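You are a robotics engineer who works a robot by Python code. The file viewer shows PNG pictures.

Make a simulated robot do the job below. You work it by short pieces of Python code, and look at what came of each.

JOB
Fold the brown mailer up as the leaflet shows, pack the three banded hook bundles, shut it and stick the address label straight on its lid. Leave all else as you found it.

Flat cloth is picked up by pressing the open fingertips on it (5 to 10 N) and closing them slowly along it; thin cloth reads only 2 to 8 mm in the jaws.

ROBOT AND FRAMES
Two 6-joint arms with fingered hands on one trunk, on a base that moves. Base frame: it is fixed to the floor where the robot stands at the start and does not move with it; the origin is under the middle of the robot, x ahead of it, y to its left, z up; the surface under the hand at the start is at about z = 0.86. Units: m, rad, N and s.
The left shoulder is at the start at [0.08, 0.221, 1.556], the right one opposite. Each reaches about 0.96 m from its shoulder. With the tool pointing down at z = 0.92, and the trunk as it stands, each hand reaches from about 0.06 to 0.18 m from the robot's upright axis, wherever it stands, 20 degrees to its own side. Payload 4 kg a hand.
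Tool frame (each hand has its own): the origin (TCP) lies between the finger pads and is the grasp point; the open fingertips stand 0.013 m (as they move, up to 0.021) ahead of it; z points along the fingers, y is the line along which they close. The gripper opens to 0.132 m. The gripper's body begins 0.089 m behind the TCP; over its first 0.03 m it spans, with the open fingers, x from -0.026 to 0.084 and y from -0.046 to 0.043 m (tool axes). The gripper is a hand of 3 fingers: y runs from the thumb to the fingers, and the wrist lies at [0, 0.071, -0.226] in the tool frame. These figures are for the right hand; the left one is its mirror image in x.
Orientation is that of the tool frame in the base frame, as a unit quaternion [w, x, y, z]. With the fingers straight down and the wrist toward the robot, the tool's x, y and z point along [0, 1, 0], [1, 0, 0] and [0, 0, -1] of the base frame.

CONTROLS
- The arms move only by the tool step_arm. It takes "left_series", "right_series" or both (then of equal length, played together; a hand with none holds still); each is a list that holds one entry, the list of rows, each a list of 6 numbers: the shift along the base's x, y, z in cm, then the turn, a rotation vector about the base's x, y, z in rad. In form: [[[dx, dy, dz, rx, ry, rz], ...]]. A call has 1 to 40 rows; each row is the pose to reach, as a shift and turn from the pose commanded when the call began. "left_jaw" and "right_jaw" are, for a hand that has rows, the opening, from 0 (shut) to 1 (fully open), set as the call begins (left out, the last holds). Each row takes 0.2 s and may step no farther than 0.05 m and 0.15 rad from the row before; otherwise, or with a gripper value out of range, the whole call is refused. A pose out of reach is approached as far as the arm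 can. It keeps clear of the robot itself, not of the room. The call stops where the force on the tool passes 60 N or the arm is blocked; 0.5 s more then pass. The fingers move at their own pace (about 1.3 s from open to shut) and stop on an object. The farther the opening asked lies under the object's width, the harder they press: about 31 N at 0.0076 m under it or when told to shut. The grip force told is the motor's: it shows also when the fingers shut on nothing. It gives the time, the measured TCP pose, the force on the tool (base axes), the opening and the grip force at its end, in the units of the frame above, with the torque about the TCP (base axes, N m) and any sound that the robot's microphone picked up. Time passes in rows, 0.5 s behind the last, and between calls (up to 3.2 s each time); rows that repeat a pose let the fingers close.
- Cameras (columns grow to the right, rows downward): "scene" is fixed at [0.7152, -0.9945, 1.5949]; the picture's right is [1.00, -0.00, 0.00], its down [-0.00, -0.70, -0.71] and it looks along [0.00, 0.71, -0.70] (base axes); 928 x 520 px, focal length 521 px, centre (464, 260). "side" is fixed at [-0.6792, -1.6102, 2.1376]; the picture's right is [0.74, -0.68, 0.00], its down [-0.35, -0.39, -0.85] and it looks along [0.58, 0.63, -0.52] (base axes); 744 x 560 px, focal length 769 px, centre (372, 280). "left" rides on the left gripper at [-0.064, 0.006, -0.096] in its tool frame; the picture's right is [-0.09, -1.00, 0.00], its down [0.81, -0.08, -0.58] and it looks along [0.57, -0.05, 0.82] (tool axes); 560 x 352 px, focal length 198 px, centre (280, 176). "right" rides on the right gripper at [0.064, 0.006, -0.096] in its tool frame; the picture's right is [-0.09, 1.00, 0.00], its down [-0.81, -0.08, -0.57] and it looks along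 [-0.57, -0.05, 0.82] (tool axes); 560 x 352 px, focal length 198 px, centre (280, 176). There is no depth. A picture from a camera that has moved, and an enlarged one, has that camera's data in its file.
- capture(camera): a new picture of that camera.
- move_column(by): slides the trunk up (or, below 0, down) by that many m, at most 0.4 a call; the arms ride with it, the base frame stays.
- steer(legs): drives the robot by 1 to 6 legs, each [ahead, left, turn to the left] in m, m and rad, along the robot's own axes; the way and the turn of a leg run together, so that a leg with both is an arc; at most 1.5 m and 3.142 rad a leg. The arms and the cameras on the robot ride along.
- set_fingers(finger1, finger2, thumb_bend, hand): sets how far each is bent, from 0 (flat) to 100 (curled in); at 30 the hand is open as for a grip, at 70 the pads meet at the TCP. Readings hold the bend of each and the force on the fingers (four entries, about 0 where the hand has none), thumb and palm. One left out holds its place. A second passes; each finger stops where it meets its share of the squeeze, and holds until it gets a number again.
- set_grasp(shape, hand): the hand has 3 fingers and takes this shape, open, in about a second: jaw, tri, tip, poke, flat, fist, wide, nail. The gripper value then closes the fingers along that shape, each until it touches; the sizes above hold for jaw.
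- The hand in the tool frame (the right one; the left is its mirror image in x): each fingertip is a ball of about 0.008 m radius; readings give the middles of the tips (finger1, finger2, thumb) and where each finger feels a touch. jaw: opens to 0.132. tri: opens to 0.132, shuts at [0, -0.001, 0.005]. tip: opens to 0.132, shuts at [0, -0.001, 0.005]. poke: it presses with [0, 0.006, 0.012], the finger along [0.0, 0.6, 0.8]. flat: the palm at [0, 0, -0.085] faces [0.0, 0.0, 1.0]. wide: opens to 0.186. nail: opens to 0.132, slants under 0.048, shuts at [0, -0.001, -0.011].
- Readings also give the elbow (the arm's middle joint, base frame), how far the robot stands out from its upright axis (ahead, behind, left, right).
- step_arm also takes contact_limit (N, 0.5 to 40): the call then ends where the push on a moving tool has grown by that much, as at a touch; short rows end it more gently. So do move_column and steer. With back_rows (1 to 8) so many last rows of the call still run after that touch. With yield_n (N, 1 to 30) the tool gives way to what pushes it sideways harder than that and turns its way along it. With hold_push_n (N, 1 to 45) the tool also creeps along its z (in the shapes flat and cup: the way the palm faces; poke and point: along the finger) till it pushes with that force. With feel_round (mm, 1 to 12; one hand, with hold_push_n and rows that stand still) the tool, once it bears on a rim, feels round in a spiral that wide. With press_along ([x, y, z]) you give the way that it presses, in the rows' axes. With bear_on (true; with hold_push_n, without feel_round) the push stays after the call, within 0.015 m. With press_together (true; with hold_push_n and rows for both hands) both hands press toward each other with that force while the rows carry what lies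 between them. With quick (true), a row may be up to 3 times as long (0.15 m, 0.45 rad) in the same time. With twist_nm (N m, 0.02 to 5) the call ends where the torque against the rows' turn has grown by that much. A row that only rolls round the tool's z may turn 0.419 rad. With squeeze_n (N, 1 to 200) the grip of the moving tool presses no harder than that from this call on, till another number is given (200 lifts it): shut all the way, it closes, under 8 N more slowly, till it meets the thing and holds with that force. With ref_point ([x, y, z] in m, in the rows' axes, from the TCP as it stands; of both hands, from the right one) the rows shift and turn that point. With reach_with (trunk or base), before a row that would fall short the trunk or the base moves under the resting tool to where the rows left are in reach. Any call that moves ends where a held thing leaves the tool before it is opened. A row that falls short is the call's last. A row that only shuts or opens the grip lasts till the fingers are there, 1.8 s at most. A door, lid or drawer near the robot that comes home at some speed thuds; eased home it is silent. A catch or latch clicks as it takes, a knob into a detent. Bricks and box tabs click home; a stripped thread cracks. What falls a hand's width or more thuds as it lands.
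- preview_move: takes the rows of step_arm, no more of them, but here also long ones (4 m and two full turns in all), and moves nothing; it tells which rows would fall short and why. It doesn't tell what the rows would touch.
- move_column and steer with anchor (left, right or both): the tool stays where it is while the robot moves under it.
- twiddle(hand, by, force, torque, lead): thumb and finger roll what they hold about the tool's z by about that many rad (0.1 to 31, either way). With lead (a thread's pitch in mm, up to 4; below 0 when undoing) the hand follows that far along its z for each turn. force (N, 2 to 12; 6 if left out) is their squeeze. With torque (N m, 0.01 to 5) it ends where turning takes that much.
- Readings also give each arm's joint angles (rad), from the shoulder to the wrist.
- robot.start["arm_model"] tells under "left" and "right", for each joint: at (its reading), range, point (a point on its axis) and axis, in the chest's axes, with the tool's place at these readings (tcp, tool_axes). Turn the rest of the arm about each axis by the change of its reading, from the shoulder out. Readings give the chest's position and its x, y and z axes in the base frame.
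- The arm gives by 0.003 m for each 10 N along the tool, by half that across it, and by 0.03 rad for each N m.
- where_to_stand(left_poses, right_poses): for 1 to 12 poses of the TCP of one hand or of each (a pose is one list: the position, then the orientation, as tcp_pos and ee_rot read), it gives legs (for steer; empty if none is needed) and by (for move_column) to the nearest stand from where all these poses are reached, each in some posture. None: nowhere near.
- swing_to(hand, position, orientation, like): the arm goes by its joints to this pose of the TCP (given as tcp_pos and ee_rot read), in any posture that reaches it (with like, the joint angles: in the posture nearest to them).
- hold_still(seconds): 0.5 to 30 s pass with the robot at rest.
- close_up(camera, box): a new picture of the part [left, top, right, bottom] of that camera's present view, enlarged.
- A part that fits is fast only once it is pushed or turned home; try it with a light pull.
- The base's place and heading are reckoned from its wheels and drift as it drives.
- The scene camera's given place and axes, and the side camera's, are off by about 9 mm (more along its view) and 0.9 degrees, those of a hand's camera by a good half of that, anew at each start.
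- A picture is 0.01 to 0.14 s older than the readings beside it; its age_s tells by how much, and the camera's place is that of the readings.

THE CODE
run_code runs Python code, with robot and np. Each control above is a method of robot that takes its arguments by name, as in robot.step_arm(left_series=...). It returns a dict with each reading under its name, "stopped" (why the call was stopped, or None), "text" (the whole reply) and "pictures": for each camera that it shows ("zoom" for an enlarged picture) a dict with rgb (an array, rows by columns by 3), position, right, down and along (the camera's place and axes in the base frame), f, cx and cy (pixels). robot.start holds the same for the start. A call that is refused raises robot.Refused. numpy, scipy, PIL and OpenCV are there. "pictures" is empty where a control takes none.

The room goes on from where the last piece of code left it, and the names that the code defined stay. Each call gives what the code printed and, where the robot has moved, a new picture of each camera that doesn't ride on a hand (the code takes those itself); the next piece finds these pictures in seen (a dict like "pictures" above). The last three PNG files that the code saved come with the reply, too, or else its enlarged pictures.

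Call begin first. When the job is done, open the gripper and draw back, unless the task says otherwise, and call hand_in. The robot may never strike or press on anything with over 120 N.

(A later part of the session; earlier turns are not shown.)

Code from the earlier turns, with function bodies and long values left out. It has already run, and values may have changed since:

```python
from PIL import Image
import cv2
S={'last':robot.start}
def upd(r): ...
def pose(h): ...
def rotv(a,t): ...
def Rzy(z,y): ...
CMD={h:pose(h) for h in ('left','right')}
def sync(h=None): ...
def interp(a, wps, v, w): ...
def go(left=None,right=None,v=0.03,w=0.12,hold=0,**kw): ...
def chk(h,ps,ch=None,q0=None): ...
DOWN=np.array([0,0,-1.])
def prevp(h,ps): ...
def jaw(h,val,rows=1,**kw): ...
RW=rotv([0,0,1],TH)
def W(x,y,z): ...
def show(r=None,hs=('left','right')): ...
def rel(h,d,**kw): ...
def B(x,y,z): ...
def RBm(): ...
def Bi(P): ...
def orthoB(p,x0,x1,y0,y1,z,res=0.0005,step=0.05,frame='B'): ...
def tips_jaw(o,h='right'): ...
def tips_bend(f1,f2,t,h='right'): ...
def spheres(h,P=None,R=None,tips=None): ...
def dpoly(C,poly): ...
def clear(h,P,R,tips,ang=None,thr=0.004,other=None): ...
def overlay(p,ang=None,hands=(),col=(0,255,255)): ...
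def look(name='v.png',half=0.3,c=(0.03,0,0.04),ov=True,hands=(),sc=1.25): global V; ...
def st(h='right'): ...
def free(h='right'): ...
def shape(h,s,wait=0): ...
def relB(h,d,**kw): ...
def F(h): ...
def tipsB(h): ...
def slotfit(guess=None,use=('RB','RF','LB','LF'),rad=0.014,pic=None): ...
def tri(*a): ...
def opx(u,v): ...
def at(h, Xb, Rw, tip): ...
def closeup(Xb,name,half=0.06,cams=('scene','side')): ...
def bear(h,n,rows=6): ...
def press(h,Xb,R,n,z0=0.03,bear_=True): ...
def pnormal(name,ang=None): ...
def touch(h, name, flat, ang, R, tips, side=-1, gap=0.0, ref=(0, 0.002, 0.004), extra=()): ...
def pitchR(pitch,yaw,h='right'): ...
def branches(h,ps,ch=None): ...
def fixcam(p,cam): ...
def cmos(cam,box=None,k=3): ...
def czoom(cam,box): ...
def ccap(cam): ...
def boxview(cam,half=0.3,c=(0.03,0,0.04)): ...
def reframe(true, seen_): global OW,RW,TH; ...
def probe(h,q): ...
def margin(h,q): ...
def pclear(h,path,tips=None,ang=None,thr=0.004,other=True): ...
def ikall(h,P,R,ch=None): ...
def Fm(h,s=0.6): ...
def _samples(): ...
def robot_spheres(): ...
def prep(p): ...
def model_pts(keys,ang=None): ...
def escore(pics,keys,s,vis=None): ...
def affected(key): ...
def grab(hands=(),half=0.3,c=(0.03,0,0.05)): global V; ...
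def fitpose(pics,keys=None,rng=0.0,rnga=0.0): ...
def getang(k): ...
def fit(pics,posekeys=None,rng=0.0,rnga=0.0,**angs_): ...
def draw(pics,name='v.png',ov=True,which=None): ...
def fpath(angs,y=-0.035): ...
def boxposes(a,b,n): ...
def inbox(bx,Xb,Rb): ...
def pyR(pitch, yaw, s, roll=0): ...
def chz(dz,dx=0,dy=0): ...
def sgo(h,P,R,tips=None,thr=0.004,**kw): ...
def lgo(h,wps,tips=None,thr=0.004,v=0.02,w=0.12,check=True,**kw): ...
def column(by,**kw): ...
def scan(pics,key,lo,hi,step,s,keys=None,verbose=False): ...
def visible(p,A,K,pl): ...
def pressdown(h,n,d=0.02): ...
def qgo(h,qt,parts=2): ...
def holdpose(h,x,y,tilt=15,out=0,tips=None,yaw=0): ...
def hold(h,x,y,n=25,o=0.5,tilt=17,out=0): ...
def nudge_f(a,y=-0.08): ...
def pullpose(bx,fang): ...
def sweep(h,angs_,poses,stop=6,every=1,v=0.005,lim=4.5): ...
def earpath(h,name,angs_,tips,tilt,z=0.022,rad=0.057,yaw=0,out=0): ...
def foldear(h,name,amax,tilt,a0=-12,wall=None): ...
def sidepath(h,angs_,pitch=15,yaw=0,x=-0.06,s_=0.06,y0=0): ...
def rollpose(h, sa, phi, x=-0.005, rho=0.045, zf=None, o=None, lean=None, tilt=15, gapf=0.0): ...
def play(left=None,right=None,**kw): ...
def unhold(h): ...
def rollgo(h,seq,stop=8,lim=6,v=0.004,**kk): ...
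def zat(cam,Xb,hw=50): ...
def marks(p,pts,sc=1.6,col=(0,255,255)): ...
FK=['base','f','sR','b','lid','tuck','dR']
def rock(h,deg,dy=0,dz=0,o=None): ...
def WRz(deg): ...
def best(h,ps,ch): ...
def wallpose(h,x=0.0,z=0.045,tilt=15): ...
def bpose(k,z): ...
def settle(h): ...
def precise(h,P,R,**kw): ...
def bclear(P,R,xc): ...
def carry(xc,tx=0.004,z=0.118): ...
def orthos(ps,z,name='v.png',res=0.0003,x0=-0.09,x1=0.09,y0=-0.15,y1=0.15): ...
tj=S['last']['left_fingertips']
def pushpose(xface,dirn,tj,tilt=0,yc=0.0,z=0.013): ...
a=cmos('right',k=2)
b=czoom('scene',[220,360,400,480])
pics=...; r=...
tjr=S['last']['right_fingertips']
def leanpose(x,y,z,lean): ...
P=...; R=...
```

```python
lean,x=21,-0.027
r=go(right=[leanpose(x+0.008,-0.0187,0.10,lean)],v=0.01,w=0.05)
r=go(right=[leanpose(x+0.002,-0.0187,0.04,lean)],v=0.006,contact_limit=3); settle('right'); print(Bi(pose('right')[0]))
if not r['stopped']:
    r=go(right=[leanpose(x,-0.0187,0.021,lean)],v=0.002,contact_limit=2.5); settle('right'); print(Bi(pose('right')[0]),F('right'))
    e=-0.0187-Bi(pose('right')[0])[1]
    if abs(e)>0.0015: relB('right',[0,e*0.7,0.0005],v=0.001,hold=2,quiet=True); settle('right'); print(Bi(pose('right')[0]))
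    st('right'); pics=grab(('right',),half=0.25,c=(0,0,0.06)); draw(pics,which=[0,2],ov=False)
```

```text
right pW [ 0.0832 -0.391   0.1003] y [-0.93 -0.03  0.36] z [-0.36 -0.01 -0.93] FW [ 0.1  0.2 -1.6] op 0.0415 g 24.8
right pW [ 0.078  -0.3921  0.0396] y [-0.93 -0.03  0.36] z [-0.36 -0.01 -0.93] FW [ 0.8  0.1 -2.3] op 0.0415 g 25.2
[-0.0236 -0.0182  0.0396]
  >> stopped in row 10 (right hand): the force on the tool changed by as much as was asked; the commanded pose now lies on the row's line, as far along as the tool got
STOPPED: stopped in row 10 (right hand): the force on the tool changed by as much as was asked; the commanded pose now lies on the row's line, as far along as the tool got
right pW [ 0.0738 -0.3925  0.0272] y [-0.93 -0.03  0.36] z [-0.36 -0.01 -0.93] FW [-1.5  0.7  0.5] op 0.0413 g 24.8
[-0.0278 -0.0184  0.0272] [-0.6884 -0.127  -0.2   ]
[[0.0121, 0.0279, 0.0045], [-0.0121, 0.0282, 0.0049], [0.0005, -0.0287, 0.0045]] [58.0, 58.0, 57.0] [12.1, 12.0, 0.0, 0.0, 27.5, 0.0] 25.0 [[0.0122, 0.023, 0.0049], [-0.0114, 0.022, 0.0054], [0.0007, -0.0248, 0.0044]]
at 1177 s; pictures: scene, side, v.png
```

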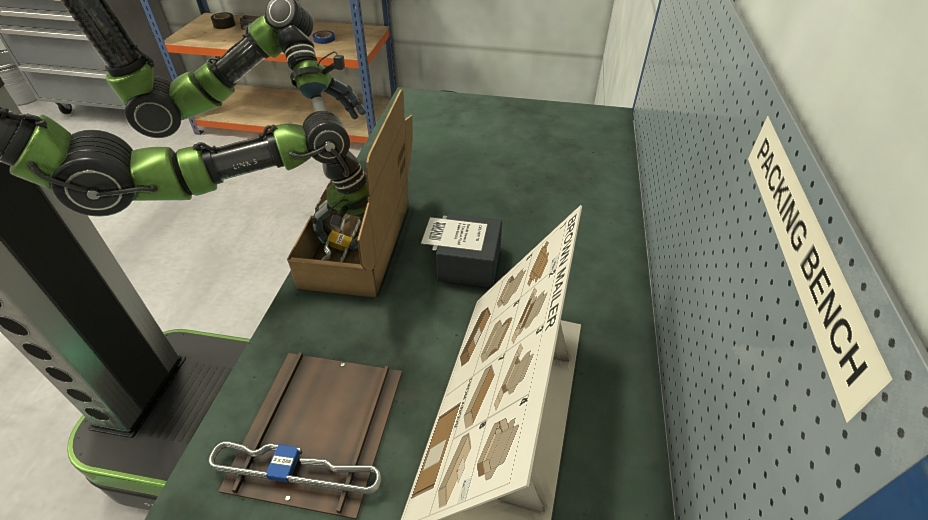

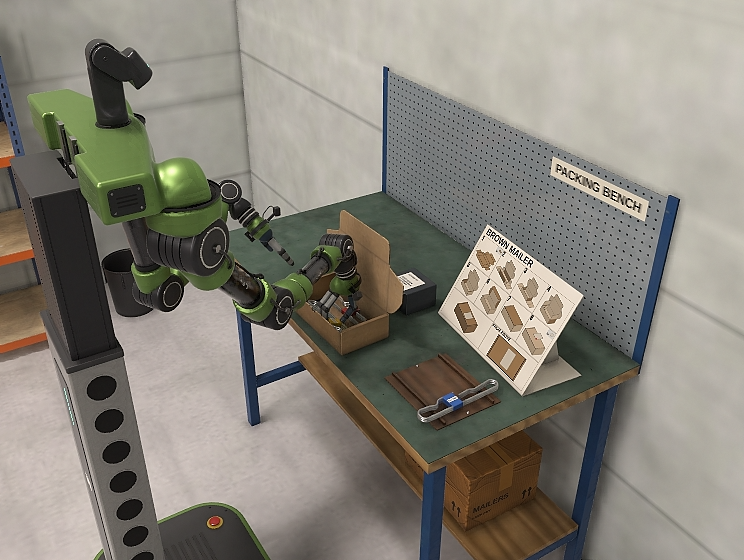

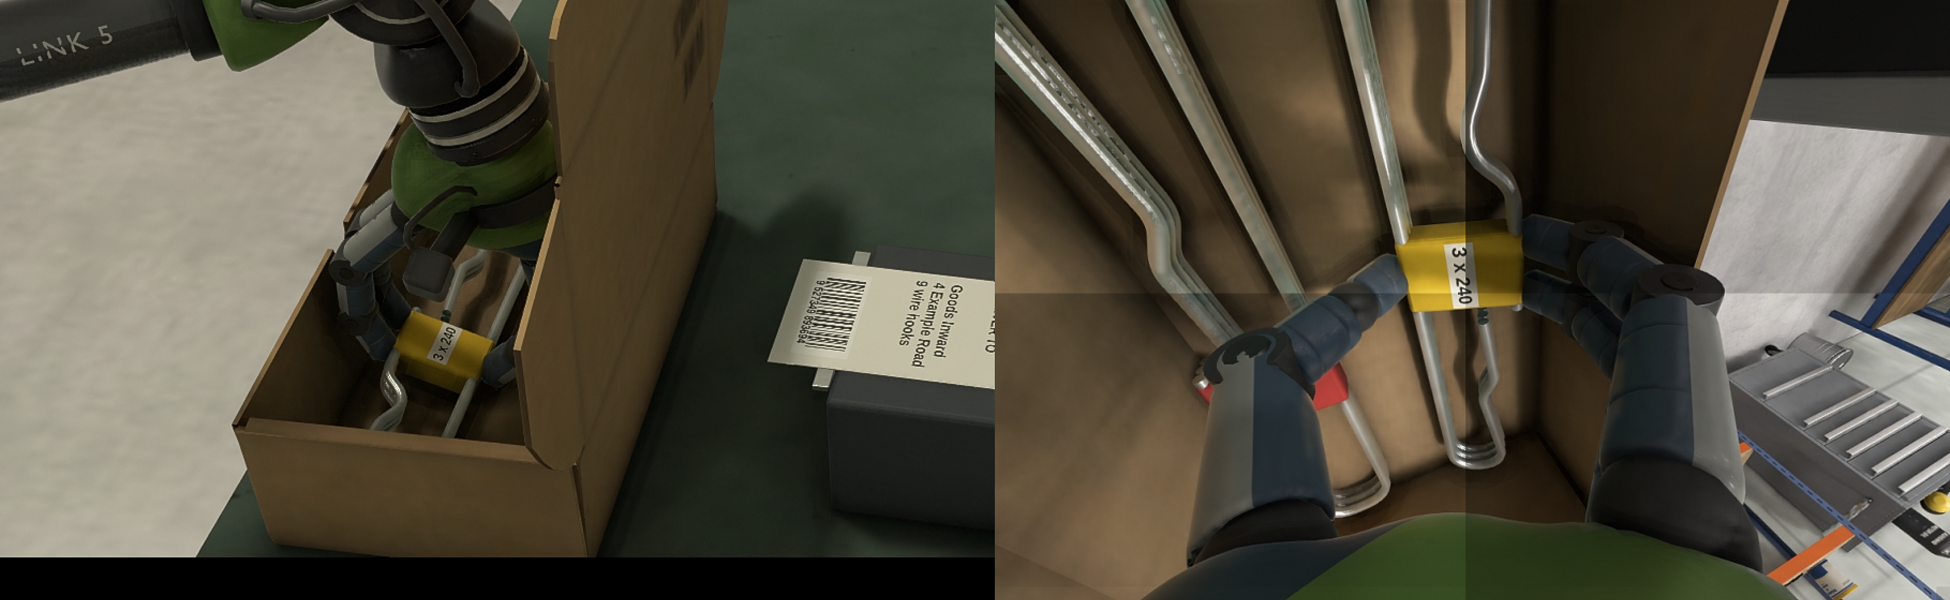

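```python
r=play(right=[(CMD['right'][0]+RBm()@[0.0015,0,0.0012],CMD['right'][1])]*4,rj=0.385); st('right')
r=go(right=[leanpose(-0.022,-0.0187,0.045,lean),leanpose(-0.012,-0.0187,0.115,lean),leanpose(-0.015,-0.05,0.125,0)],v=0.006,w=0.06)
settle('right'); pics=grab(('right',),half=0.25,c=(0,0,0.06)); fit(pics[:2],FK,rng=0.008,rnga=0.02); orthos([V['right']],0.018,res=0.0002)
```

```text
right pW [ 0.0768 -0.3916  0.029 ] y [-0.93 -0.03  0.36] z [-0.36 -0.01 -0.93] FW [0.2 0.7 1.2] op 0.0501 g 0.1
[[0.0119, 0.0337, 0.0051], [-0.0121, 0.033, 0.0052], [0.0003, -0.0331, 0.0046]] [55.0, 55.0, 55.0] [0.0, 0.1, 0.0, 0.1, 1.1, 0.0] 0.1 [None, None, [-0.0011, -0.0354, 0.0149]]
right pW [ 0.0891 -0.4234  0.1247] y [-1.   -0.03  0.  ] z [-0.  0. -1.] FW [-0.2 -0.3  0.4] op 0.0515 g 0.0
{'x': 0.1006, 'y': -0.3724, 'a': 0.0298} {'f': 85.5, 'b': 86.0, 'lid': 1.0, 'eFL': 90, 'eBL': 90, 'sL': 89, 'qL': 90, 'rL': 90, 'eFR': 90, 'eBR': 90, 'sR': 89, 'qR': 90, 'rR': 90}
at 1183 s; pictures: scene, side, v.png
```

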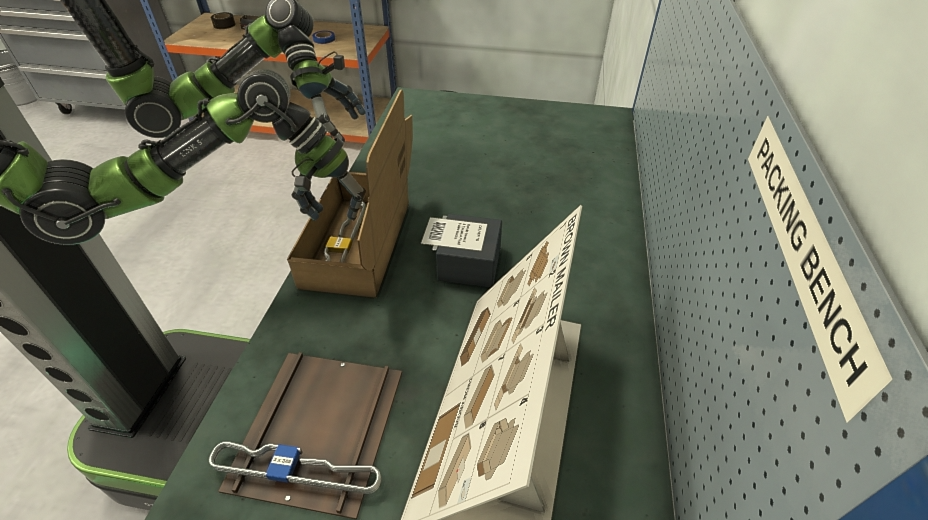

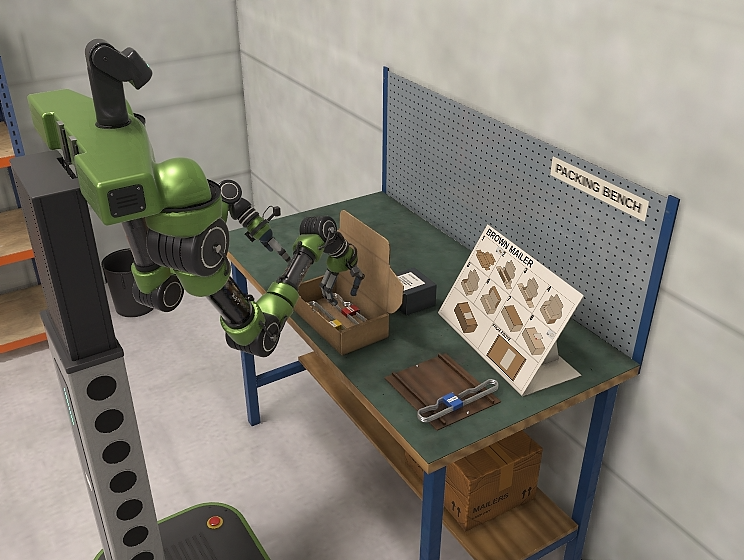

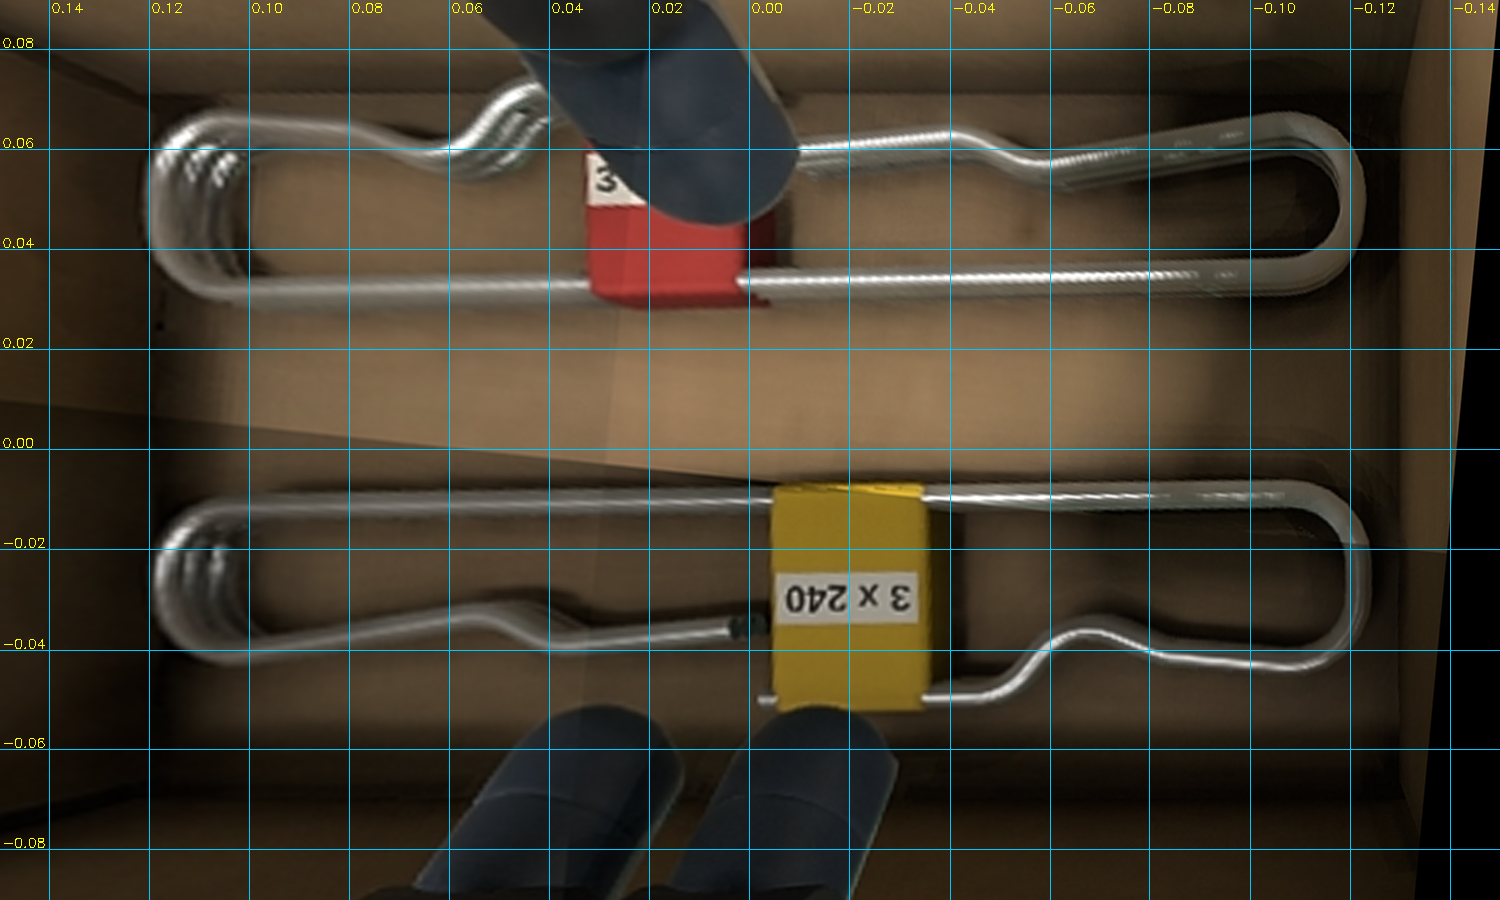

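```python
r=lgo('right',[(W(0.075,-0.55,0.125),WRz(168)),(W(0.09,-0.70,0.12),WRz(138)),(W(0.15,-0.85,0.10),WRz(91))],thr=0.006,quiet=True)
settle('left'); tj=S['last']['left_fingertips']
p0=pushpose(-0.0068,-1,tj,22,z=0.0125); p1=pushpose(-0.021,-1,tj,22,z=0.0125)
print(Bi(p0[0]),clear('left',*p0,tj,None,0.012),clear('left',*p1,tj,None,0.012))
up=(p0[0]+RBm()@[-0.01,0,0.10],p0[1])
r=lgo('left',[up],thr=0.006,quiet=True)
if r is not None:
    precise('left',p0[0]+[0,0,0.025],p0[1],v=0.01)
    r=go(left=p0,v=0.003,contact_limit=4); print(tipsB('left'))
    if not r['stopped']:
        r=go(left=p1,v=0.002,contact_limit=4,hold=2); print(tipsB('left'))
    r=go(left=[(CMD['left'][0]+RBm()@[0.005,0,0.004],None),(B(-0.03,0,0.11),None)],v=0.008,quiet=True); settle('left')
    pics=grab(('left',),half=0.25,c=(0,0,0.06)); fit(pics,FK,rng=0.008,rnga=0.02); orthos([V['left']],0.018,res=0.0002)
```

```text
[0.0058 0.0006 0.0217] {'base': ('f2c', 1.5), 'table': ('f2c', 4.5)} {'base': ('f2c', 1.5), 'table': ('f2c', 4.5)}
at [ 0.106  -0.3706  0.0486] err [ 0.3 -1.  -1.9]
  >> stopped in row 9 (left hand): the force on the tool changed by as much as was asked; the commanded pose now lies on the row's line, as far along as the tool got
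STOPPED: stopped in row 9 (left hand): the force on the tool changed by as much as was asked; the commanded pose now lies on the row's line, as far along as the tool got
left pW [ 0.1071 -0.3706  0.0263] y [0.06 1.   0.  ] z [ 0.38 -0.02 -0.93] FW [-0.8  0.3  1. ] op 0.0992 g 0.1
[[ 0.0245  0.0584  0.0266]
 [ 0.002   0.0596  0.0171]
 [ 0.0025 -0.0577  0.0228]]
{'x': 0.1019, 'y': -0.3719, 'a': 0.0251} {'f': 85.5, 'b': 86.0, 'lid': 1.0, 'eFL': 90, 'eBL': 90, 'sL': 89, 'qL': 90, 'rL': 90, 'eFR': 90, 'eBR': 90, 'sR': 89, 'qR': 90, 'rR': 90}
at 1203 s; pictures: scene, side, v.png
```

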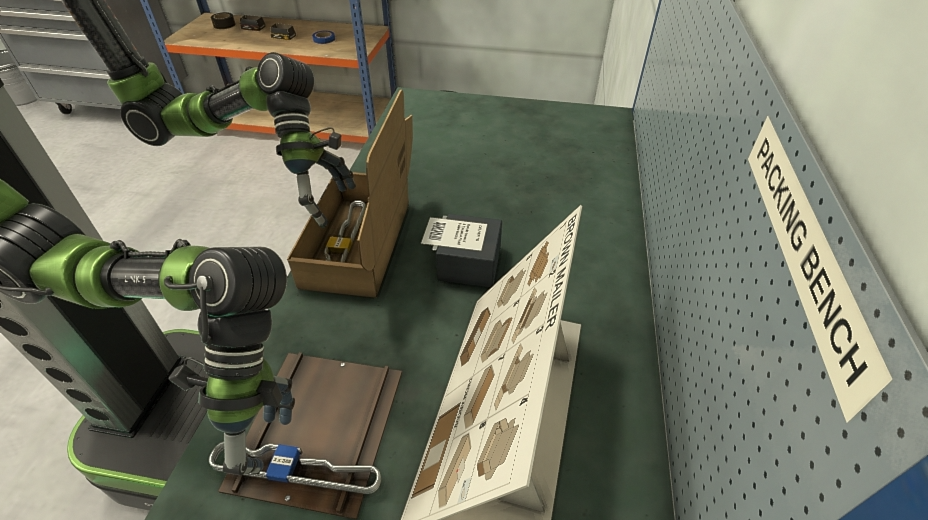

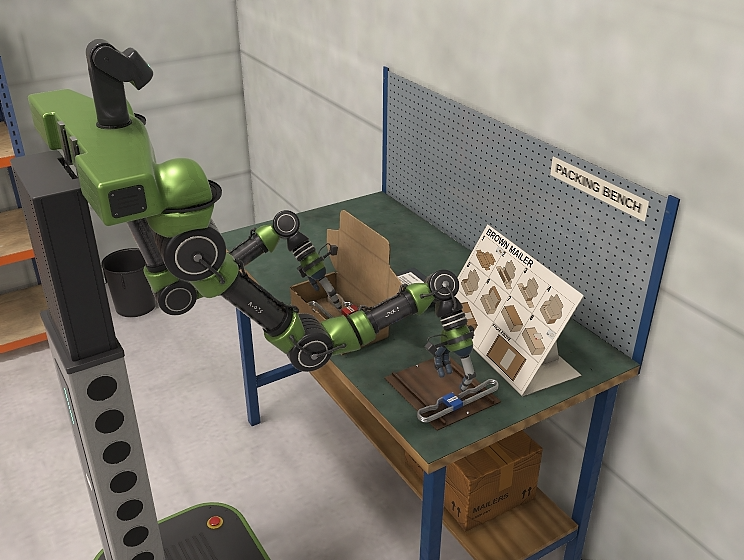

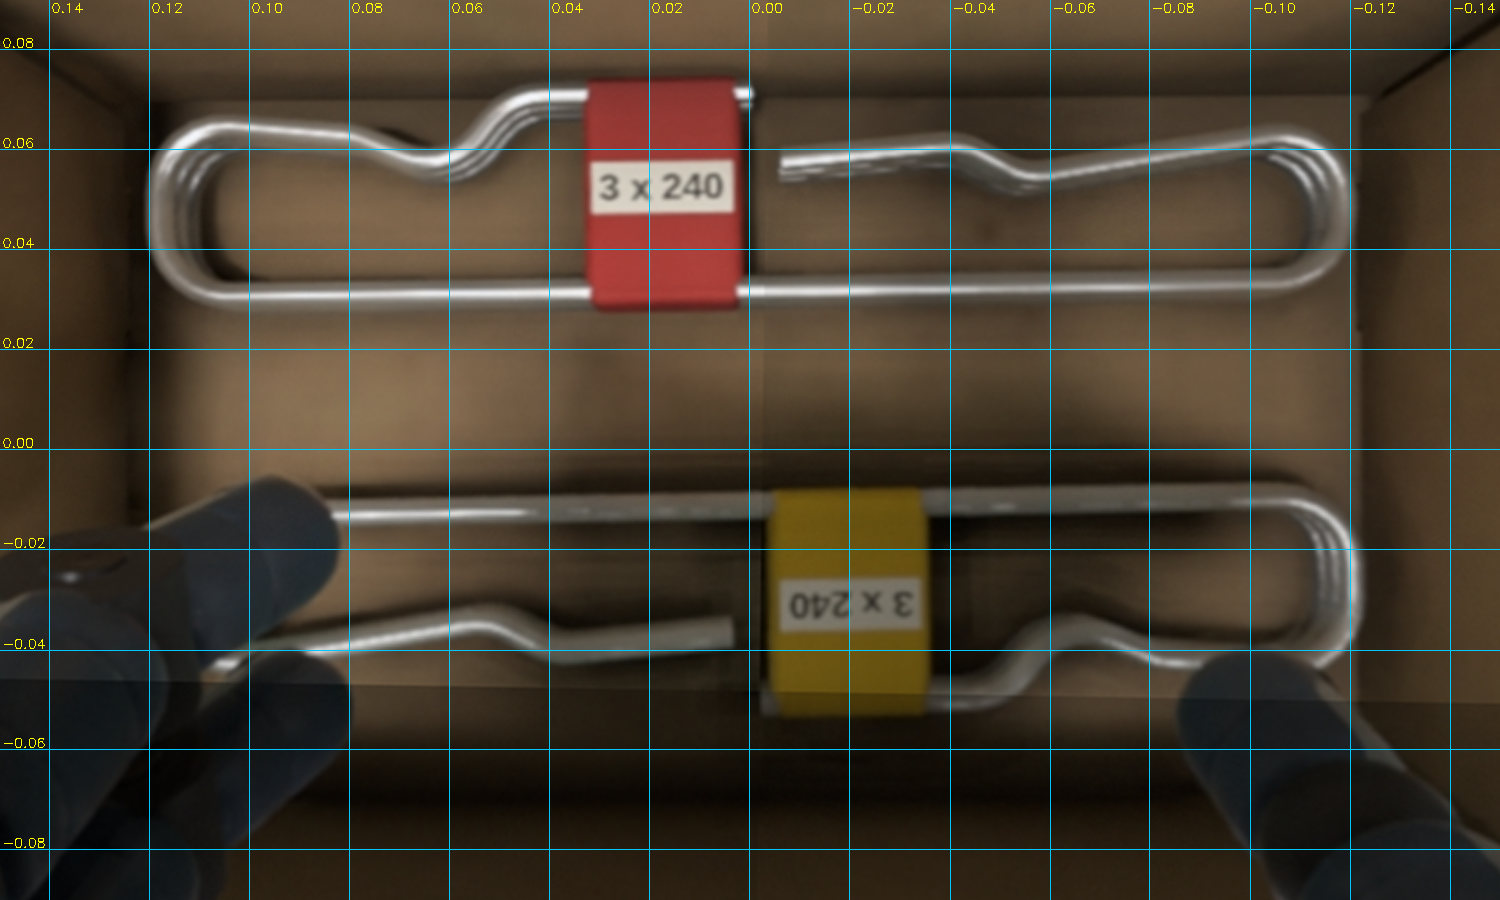

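```python
pa=pushpose(-0.0075,-1,tj,22,z=0.0195); pb=pushpose(-0.013,-1,tj,22,z=0.0135); p1=pushpose(-0.0215,-1,tj,22,z=0.013)
precise('left',pa[0]+[0,0,0.012],pa[1],v=0.01)
r=go(left=[pa,pb,p1],v=0.0015,contact_limit=4,hold=2); print(tipsB('left')); st('left')
r=go(left=[(CMD['left'][0]+RBm()@[0.004,0,0.004],None),(B(-0.04,0,0.11),None)],v=0.008,quiet=True); settle('left')
pics=grab(('left',),half=0.25,c=(0,0,0.06)); fit(pics,FK,rng=0.008,rnga=0.02); orthos([V['left']],0.018,res=0.0002)
```

```text
at [ 0.1073 -0.3715  0.042 ] err [-0.3  0.4 -1.3]
  >> stopped in row 18 (left hand): the force on the tool changed by as much as was asked; the commanded pose now lies on the row's line, as far along as the tool got
STOPPED: stopped in row 18 (left hand): the force on the tool changed by as much as was asked; the commanded pose now lies on the row's line, as far along as the tool got
left pW [ 0.1001 -0.3707  0.021 ] y [0.07 1.   0.  ] z [ 0.37 -0.02 -0.93] FW [-0.8 -0.   1.3] op 0.0992 g 0.0
[[ 0.0169  0.0566  0.0214]
 [-0.0059  0.0599  0.0119]
 [-0.0059 -0.0581  0.0173]]
[[-0.0126, 0.0569, 0.0048], [0.0123, 0.0581, 0.0051], [0.0001, -0.0594, 0.0037]] [40.0, 40.0, 40.0] [0.0, 1.9, 0.0, 0.1, 0.4, 0.0] 0.0 [None, [0.0161, 0.061, 0.012], [0.0096, -0.0603, 0.0004]]
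{'x': 0.1012, 'y': -0.3722, 'a': 0.0275} {'f': 85.5, 'b': 86.0, 'lid': 1.0, 'eFL': 90, 'eBL': 90, 'sL': 89, 'qL': 90, 'rL': 90, 'eFR': 90, 'eBR': 90, 'sR': 89, 'qR': 90, 'rR': 90}
at 1214 s; pictures: scene, side, v.png
```

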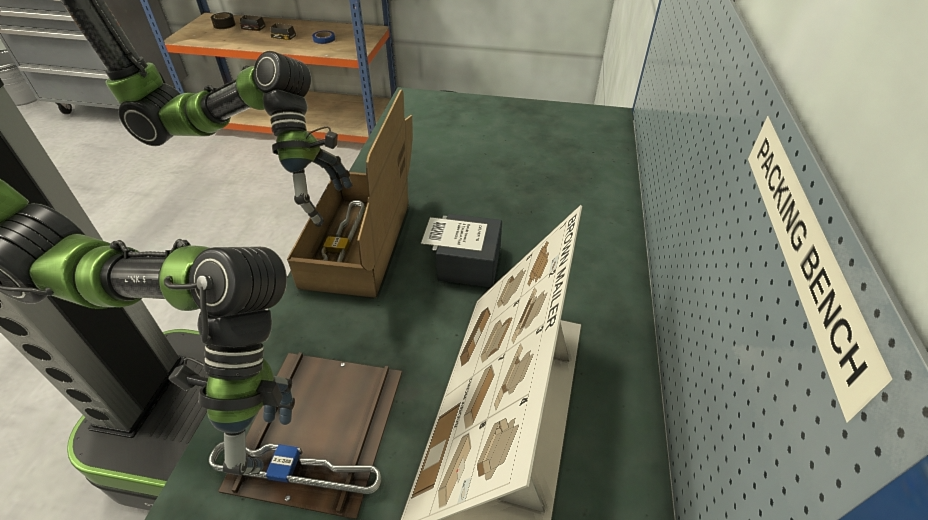

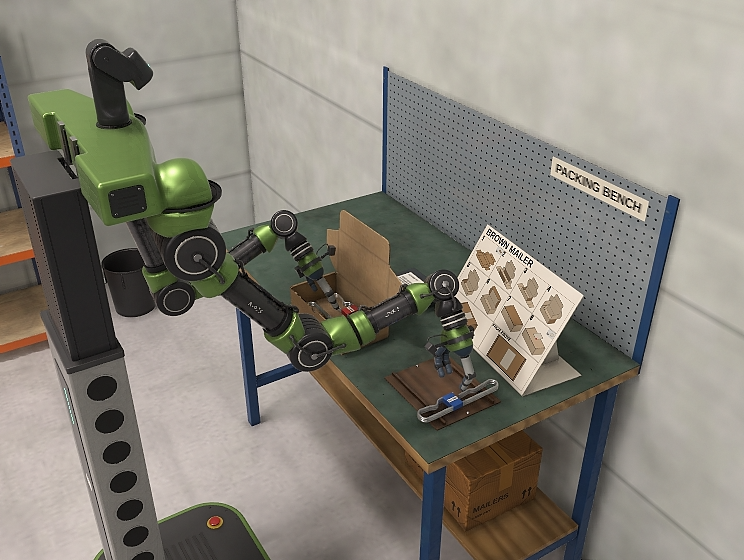

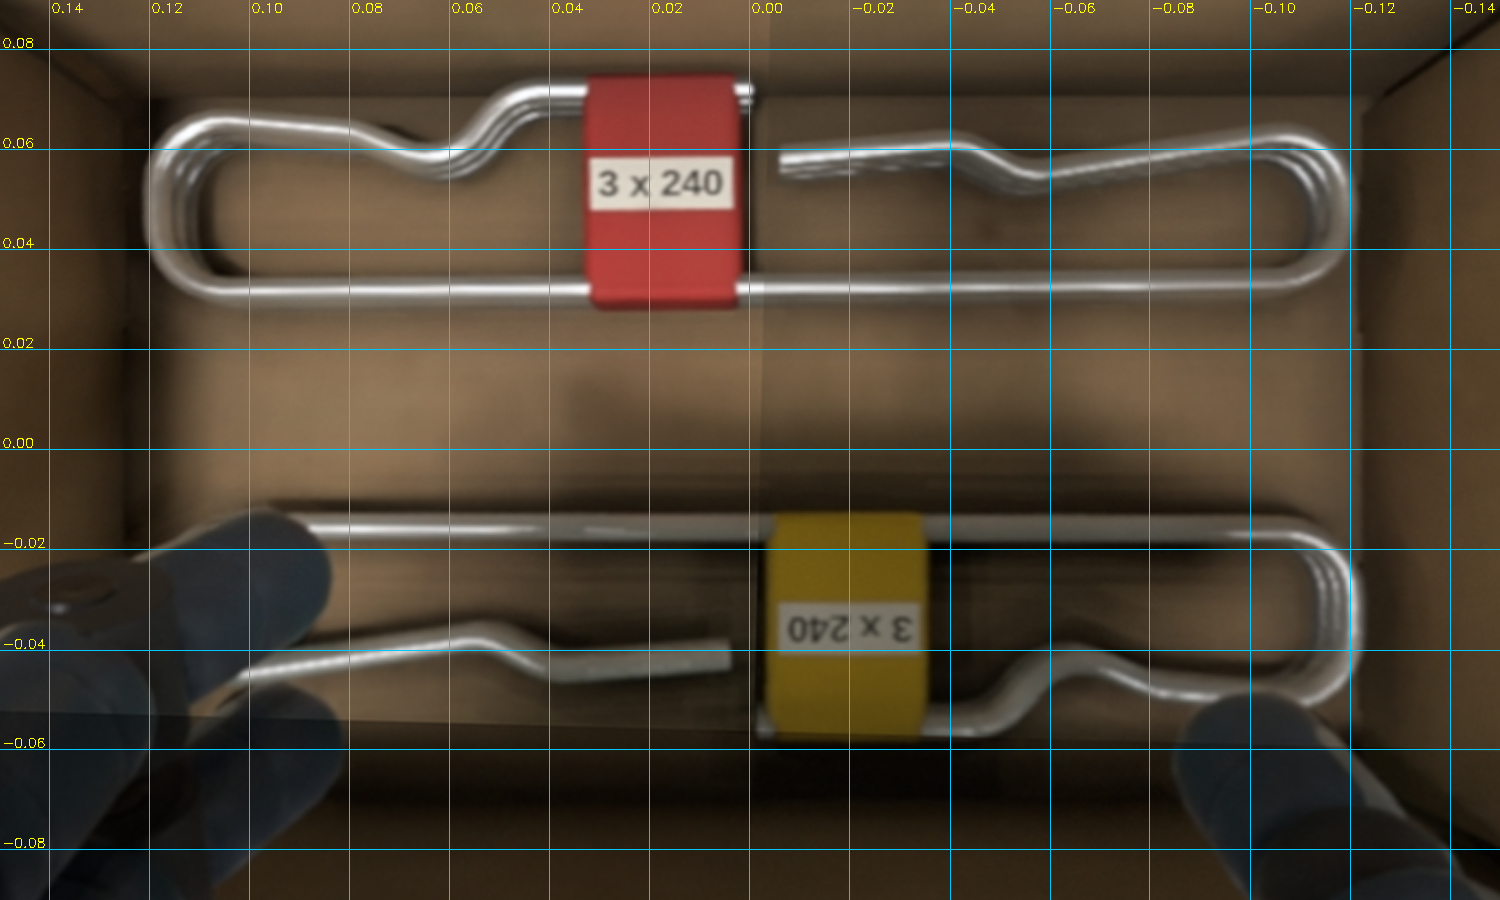

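```python
pa=pushpose(-0.0125,-1,tj,15,z=0.0155); p1=pushpose(-0.0225,-1,tj,15,z=0.0155)
precise('left',pa[0]+[0,0,0.014],pa[1],v=0.01)
r=go(left=[pa,p1],v=0.0015,contact_limit=4,hold=2); print(tipsB('left')); st('left')
r=go(left=[(CMD['left'][0]+RBm()@[0.004,0,0.004],None),(B(-0.03,0,0.04),None),(B(-0.05,0,0.12),pushpose(0,1,tj,22)[1])],v=0.008,quiet=True); settle('left')
pics=grab(('left',),half=0.25,c=(0,0,0.06)); fit(pics,FK,rng=0.008,rnga=0.02); orthos([V['left']],0.018,res=0.0002)
```

```text
at [ 0.1027 -0.3721  0.0376] err [-0.7  0.4 -0.2]
left pW [ 0.0921 -0.37    0.0221] y [ 0.08  1.   -0.  ] z [ 0.26 -0.02 -0.97] FW [ 1.5 -0.4 -0.1] op 0.0996 g 0.1
[[ 0.0102  0.0577  0.0206]
 [-0.0136  0.061   0.0139]
 [-0.0144 -0.0567  0.0186]]
[[-0.0126, 0.0569, 0.0048], [0.0123, 0.0577, 0.0051], [0.0001, -0.0594, 0.0037]] [40.0, 40.0, 40.0] [0.1, 0.5, 0.1, 0.1, 0.9, 0.0] 0.1 [None, [0.0194, 0.0589, -0.0007], [0.0079, -0.0588, 0.0024]]
{'x': 0.1007, 'y': -0.373, 'a': 0.0313} {'f': 85.5, 'b': 86.0, 'lid': 1.0, 'eFL': 90, 'eBL': 90, 'sL': 89, 'qL': 90, 'rL': 90, 'eFR': 90, 'eBR': 90, 'sR': 89, 'qR': 90, 'rR': 90}
at 1225 s; pictures: scene, side, v.png
```

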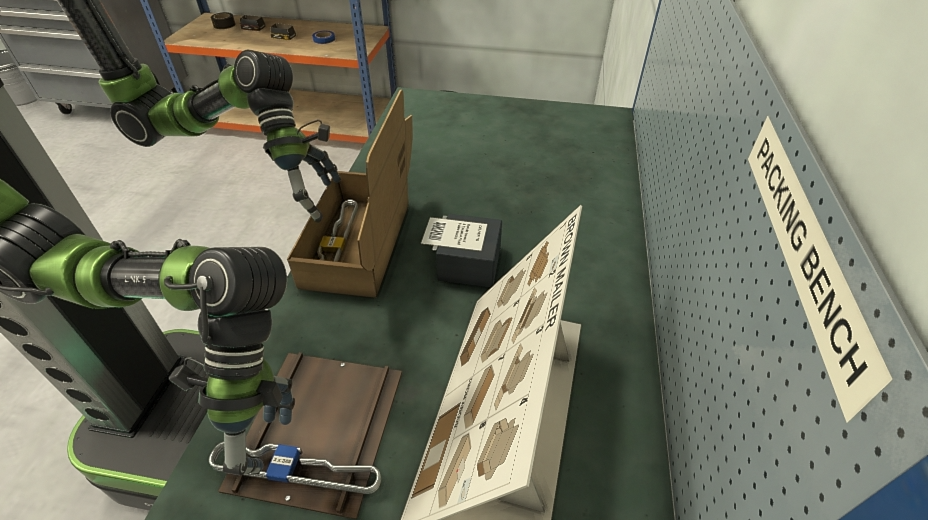

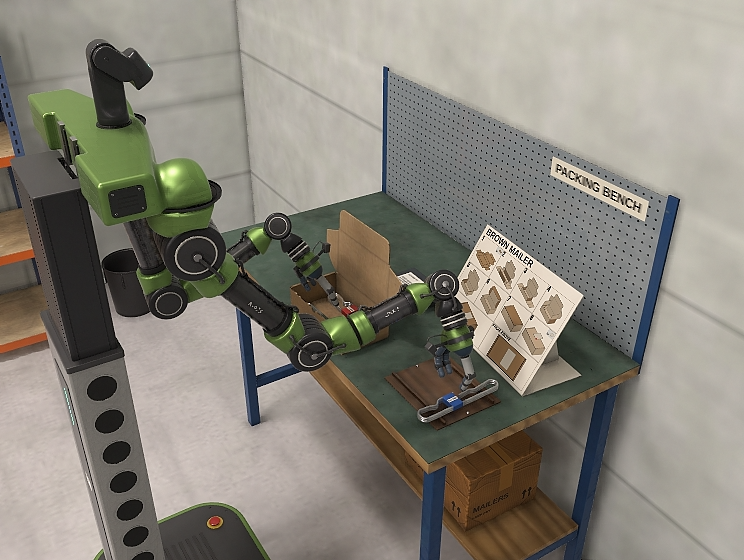

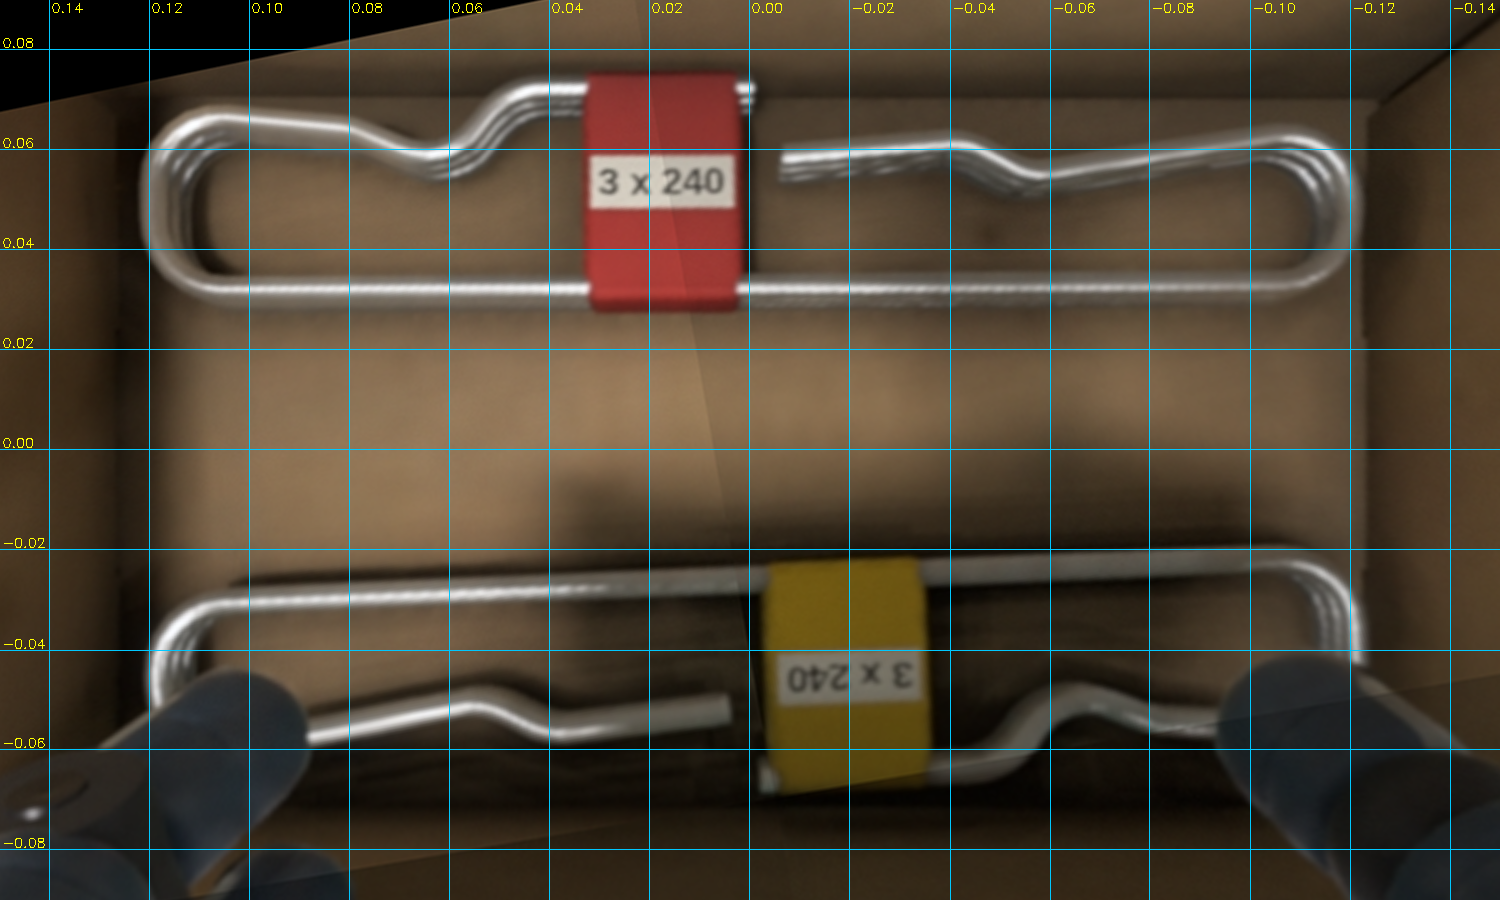

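```python
r=lgo('left',(W(0.03,-0.16,0.15),pyR(58,0,1)),quiet=True)
jaw('right',0.42,rows=2); settle('right')
P,R=bpose('blue',0.06); P=P+RW@[-0.001,0.0,0]; precise('right',P,R,v=0.015)
r=go(right=(P-[0,0,0.030],R),v=0.004,contact_limit=3); st('right')
a=cmos('right',k=2); b=czoom('scene',[200,395,390,520])
Image.fromarray(np.hstack([cv2.resize(np.asarray(a['rgb']).astype('uint8'),(827,520)),np.asarray(b['rgb']).astype('uint8')])).save('v.png')
```

```text
at [ 0.1529 -0.8486  0.0593] err [-0.4 -0.4  0.7]
right pW [ 0.1525 -0.8502  0.0299] y [-0.02  1.   -0.  ] z [-0. -0. -1.] FW [-0.4  0.5  0.1] op 0.0552 g 0.3
[[0.012, 0.0362, 0.0041], [-0.0124, 0.0349, 0.0052], [-0.0001, -0.0366, 0.0031]] [53.0, 53.0, 53.0] [0.0, 0.1, 0.1, 0.0, 0.1, 0.0] 0.3 None
at 1232 s; pictures: scene, side, v.png
```

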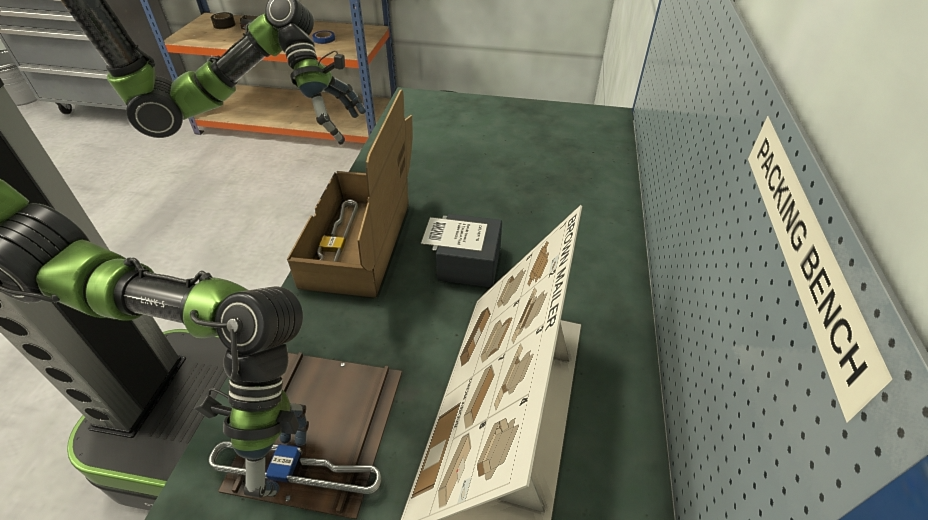

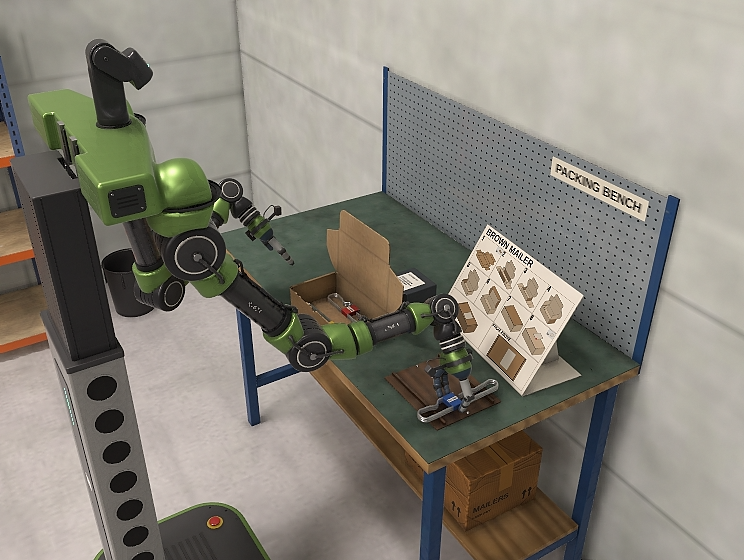

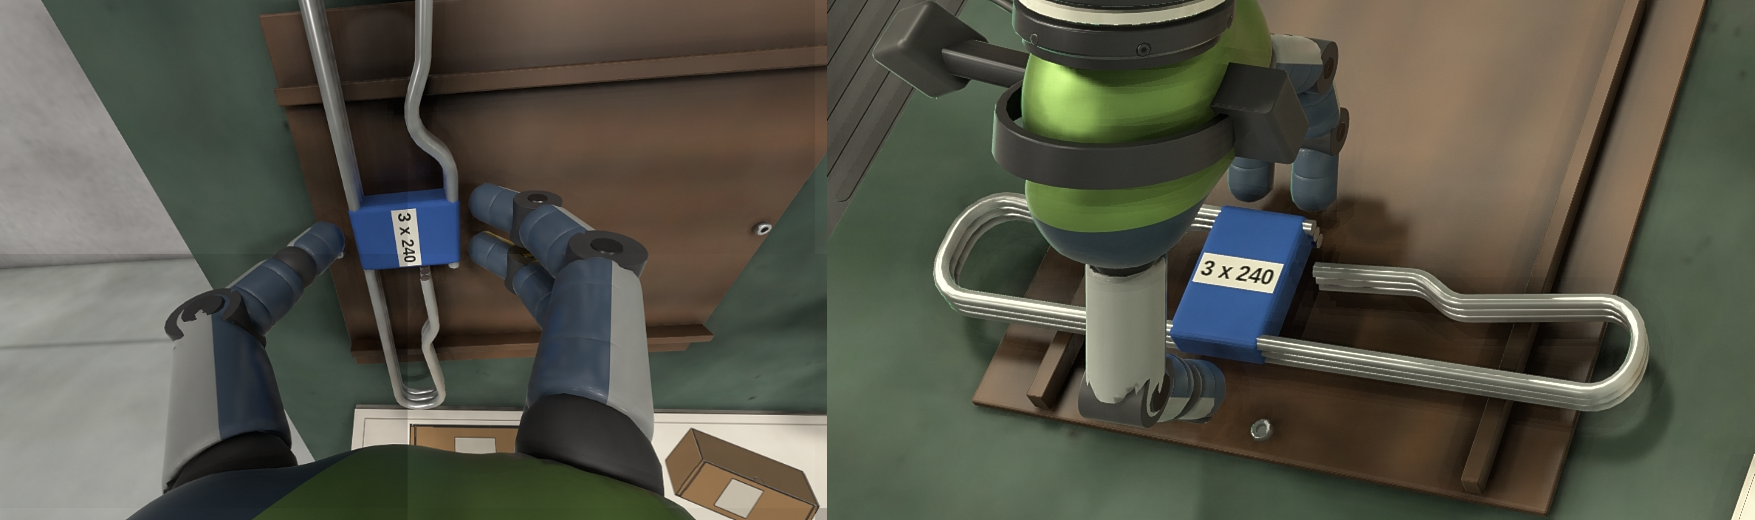

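```python
jaw('right',0.0,rows=3,squeeze_n=25); st('right'); show(hs=['right'])
r=rel('right',[0,0,0.02],v=0.004); r=upd(robot.hold_still(seconds=0.8)); print(r['right_mean force'],r['right_ft_torque']); sync('right')
if r['right_mean force'][2]<-1.5:
    path=carry(-0.018,tx=0.003)
    if prevp('right',path):
        r=play(right=path); settle('right'); st('right')
        r=go(right=leanpose(0.003,-0.018,0.043,0),v=0.006,contact_limit=3); settle('right'); print(Bi(pose('right')[0]))
        pics=grab(('right',),half=0.25,c=(0,0,0.06))
        zt=Bi(pose('right')[0])[2]
        a=orthoB(V['right'],-0.08,0.08,-0.10,0.14,zt,res=0.00025,step=0.02); b=orthoB(V['right'],-0.08,0.08,-0.10,0.14,0.018,res=0.00025,step=0.02)
        Image.fromarray(np.hstack([a,b])).save('v.png')
```

```text
[[0.0123, 0.029, 0.0051], [-0.0121, 0.0291, 0.0046], [0.0001, -0.0278, 0.0033]] [57.0, 57.0, 57.0] [12.9, 12.2, 0.0, 0.1, 25.1, 0.0] 25.3 [[0.0112, 0.0245, 0.0051], [-0.0124, 0.023, 0.0054], [-0.0005, -0.022, 0.0029]]
right pW [ 0.1526 -0.8504  0.0294] y [-0.02  1.   -0.  ] z [-0. -0. -1.] FW [-0.8 -0.3  0.4] op 0.041 g 25.3
right pW [ 0.1513 -0.8507  0.0507] y [-0.02  1.   -0.  ] z [-0. -0. -1.] FW [ 0.2  0.  -2.6] op 0.0412 g 24.6
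[0.23, -0.06, -2.36] [0.04, 0.03, 0.0]
(0.29, []) (22.6, 'dR') [] 45
right every row is in reach
right pW [ 0.1048 -0.3897  0.1159] y [-1.   -0.03  0.  ] z [-0.    0.01 -1.  ] FW [-0.8 -0.8 -1.7] op 0.0409 g 25.0
[[0.0119, 0.0281, 0.0057], [-0.0121, 0.0291, 0.0046], [0.0001, -0.0278, 0.0033]] [58.0, 58.0, 57.0] [13.0, 11.7, 0.0, 0.0, 24.6, 0.1] 24.8 [[0.0115, 0.0227, 0.0046], [-0.0125, 0.0229, 0.0049], [-0.0002, -0.0231, 0.0023]]
right pW [ 0.1036 -0.3896  0.0445] y [-1.   -0.03 -0.  ] z [ 0.  0. -1.] FW [ 0.5  0.9 -2.4] op 0.041 g 24.6
[ 0.0023 -0.0167  0.0443]
at 1252 s; pictures: scene, side, v.png
```

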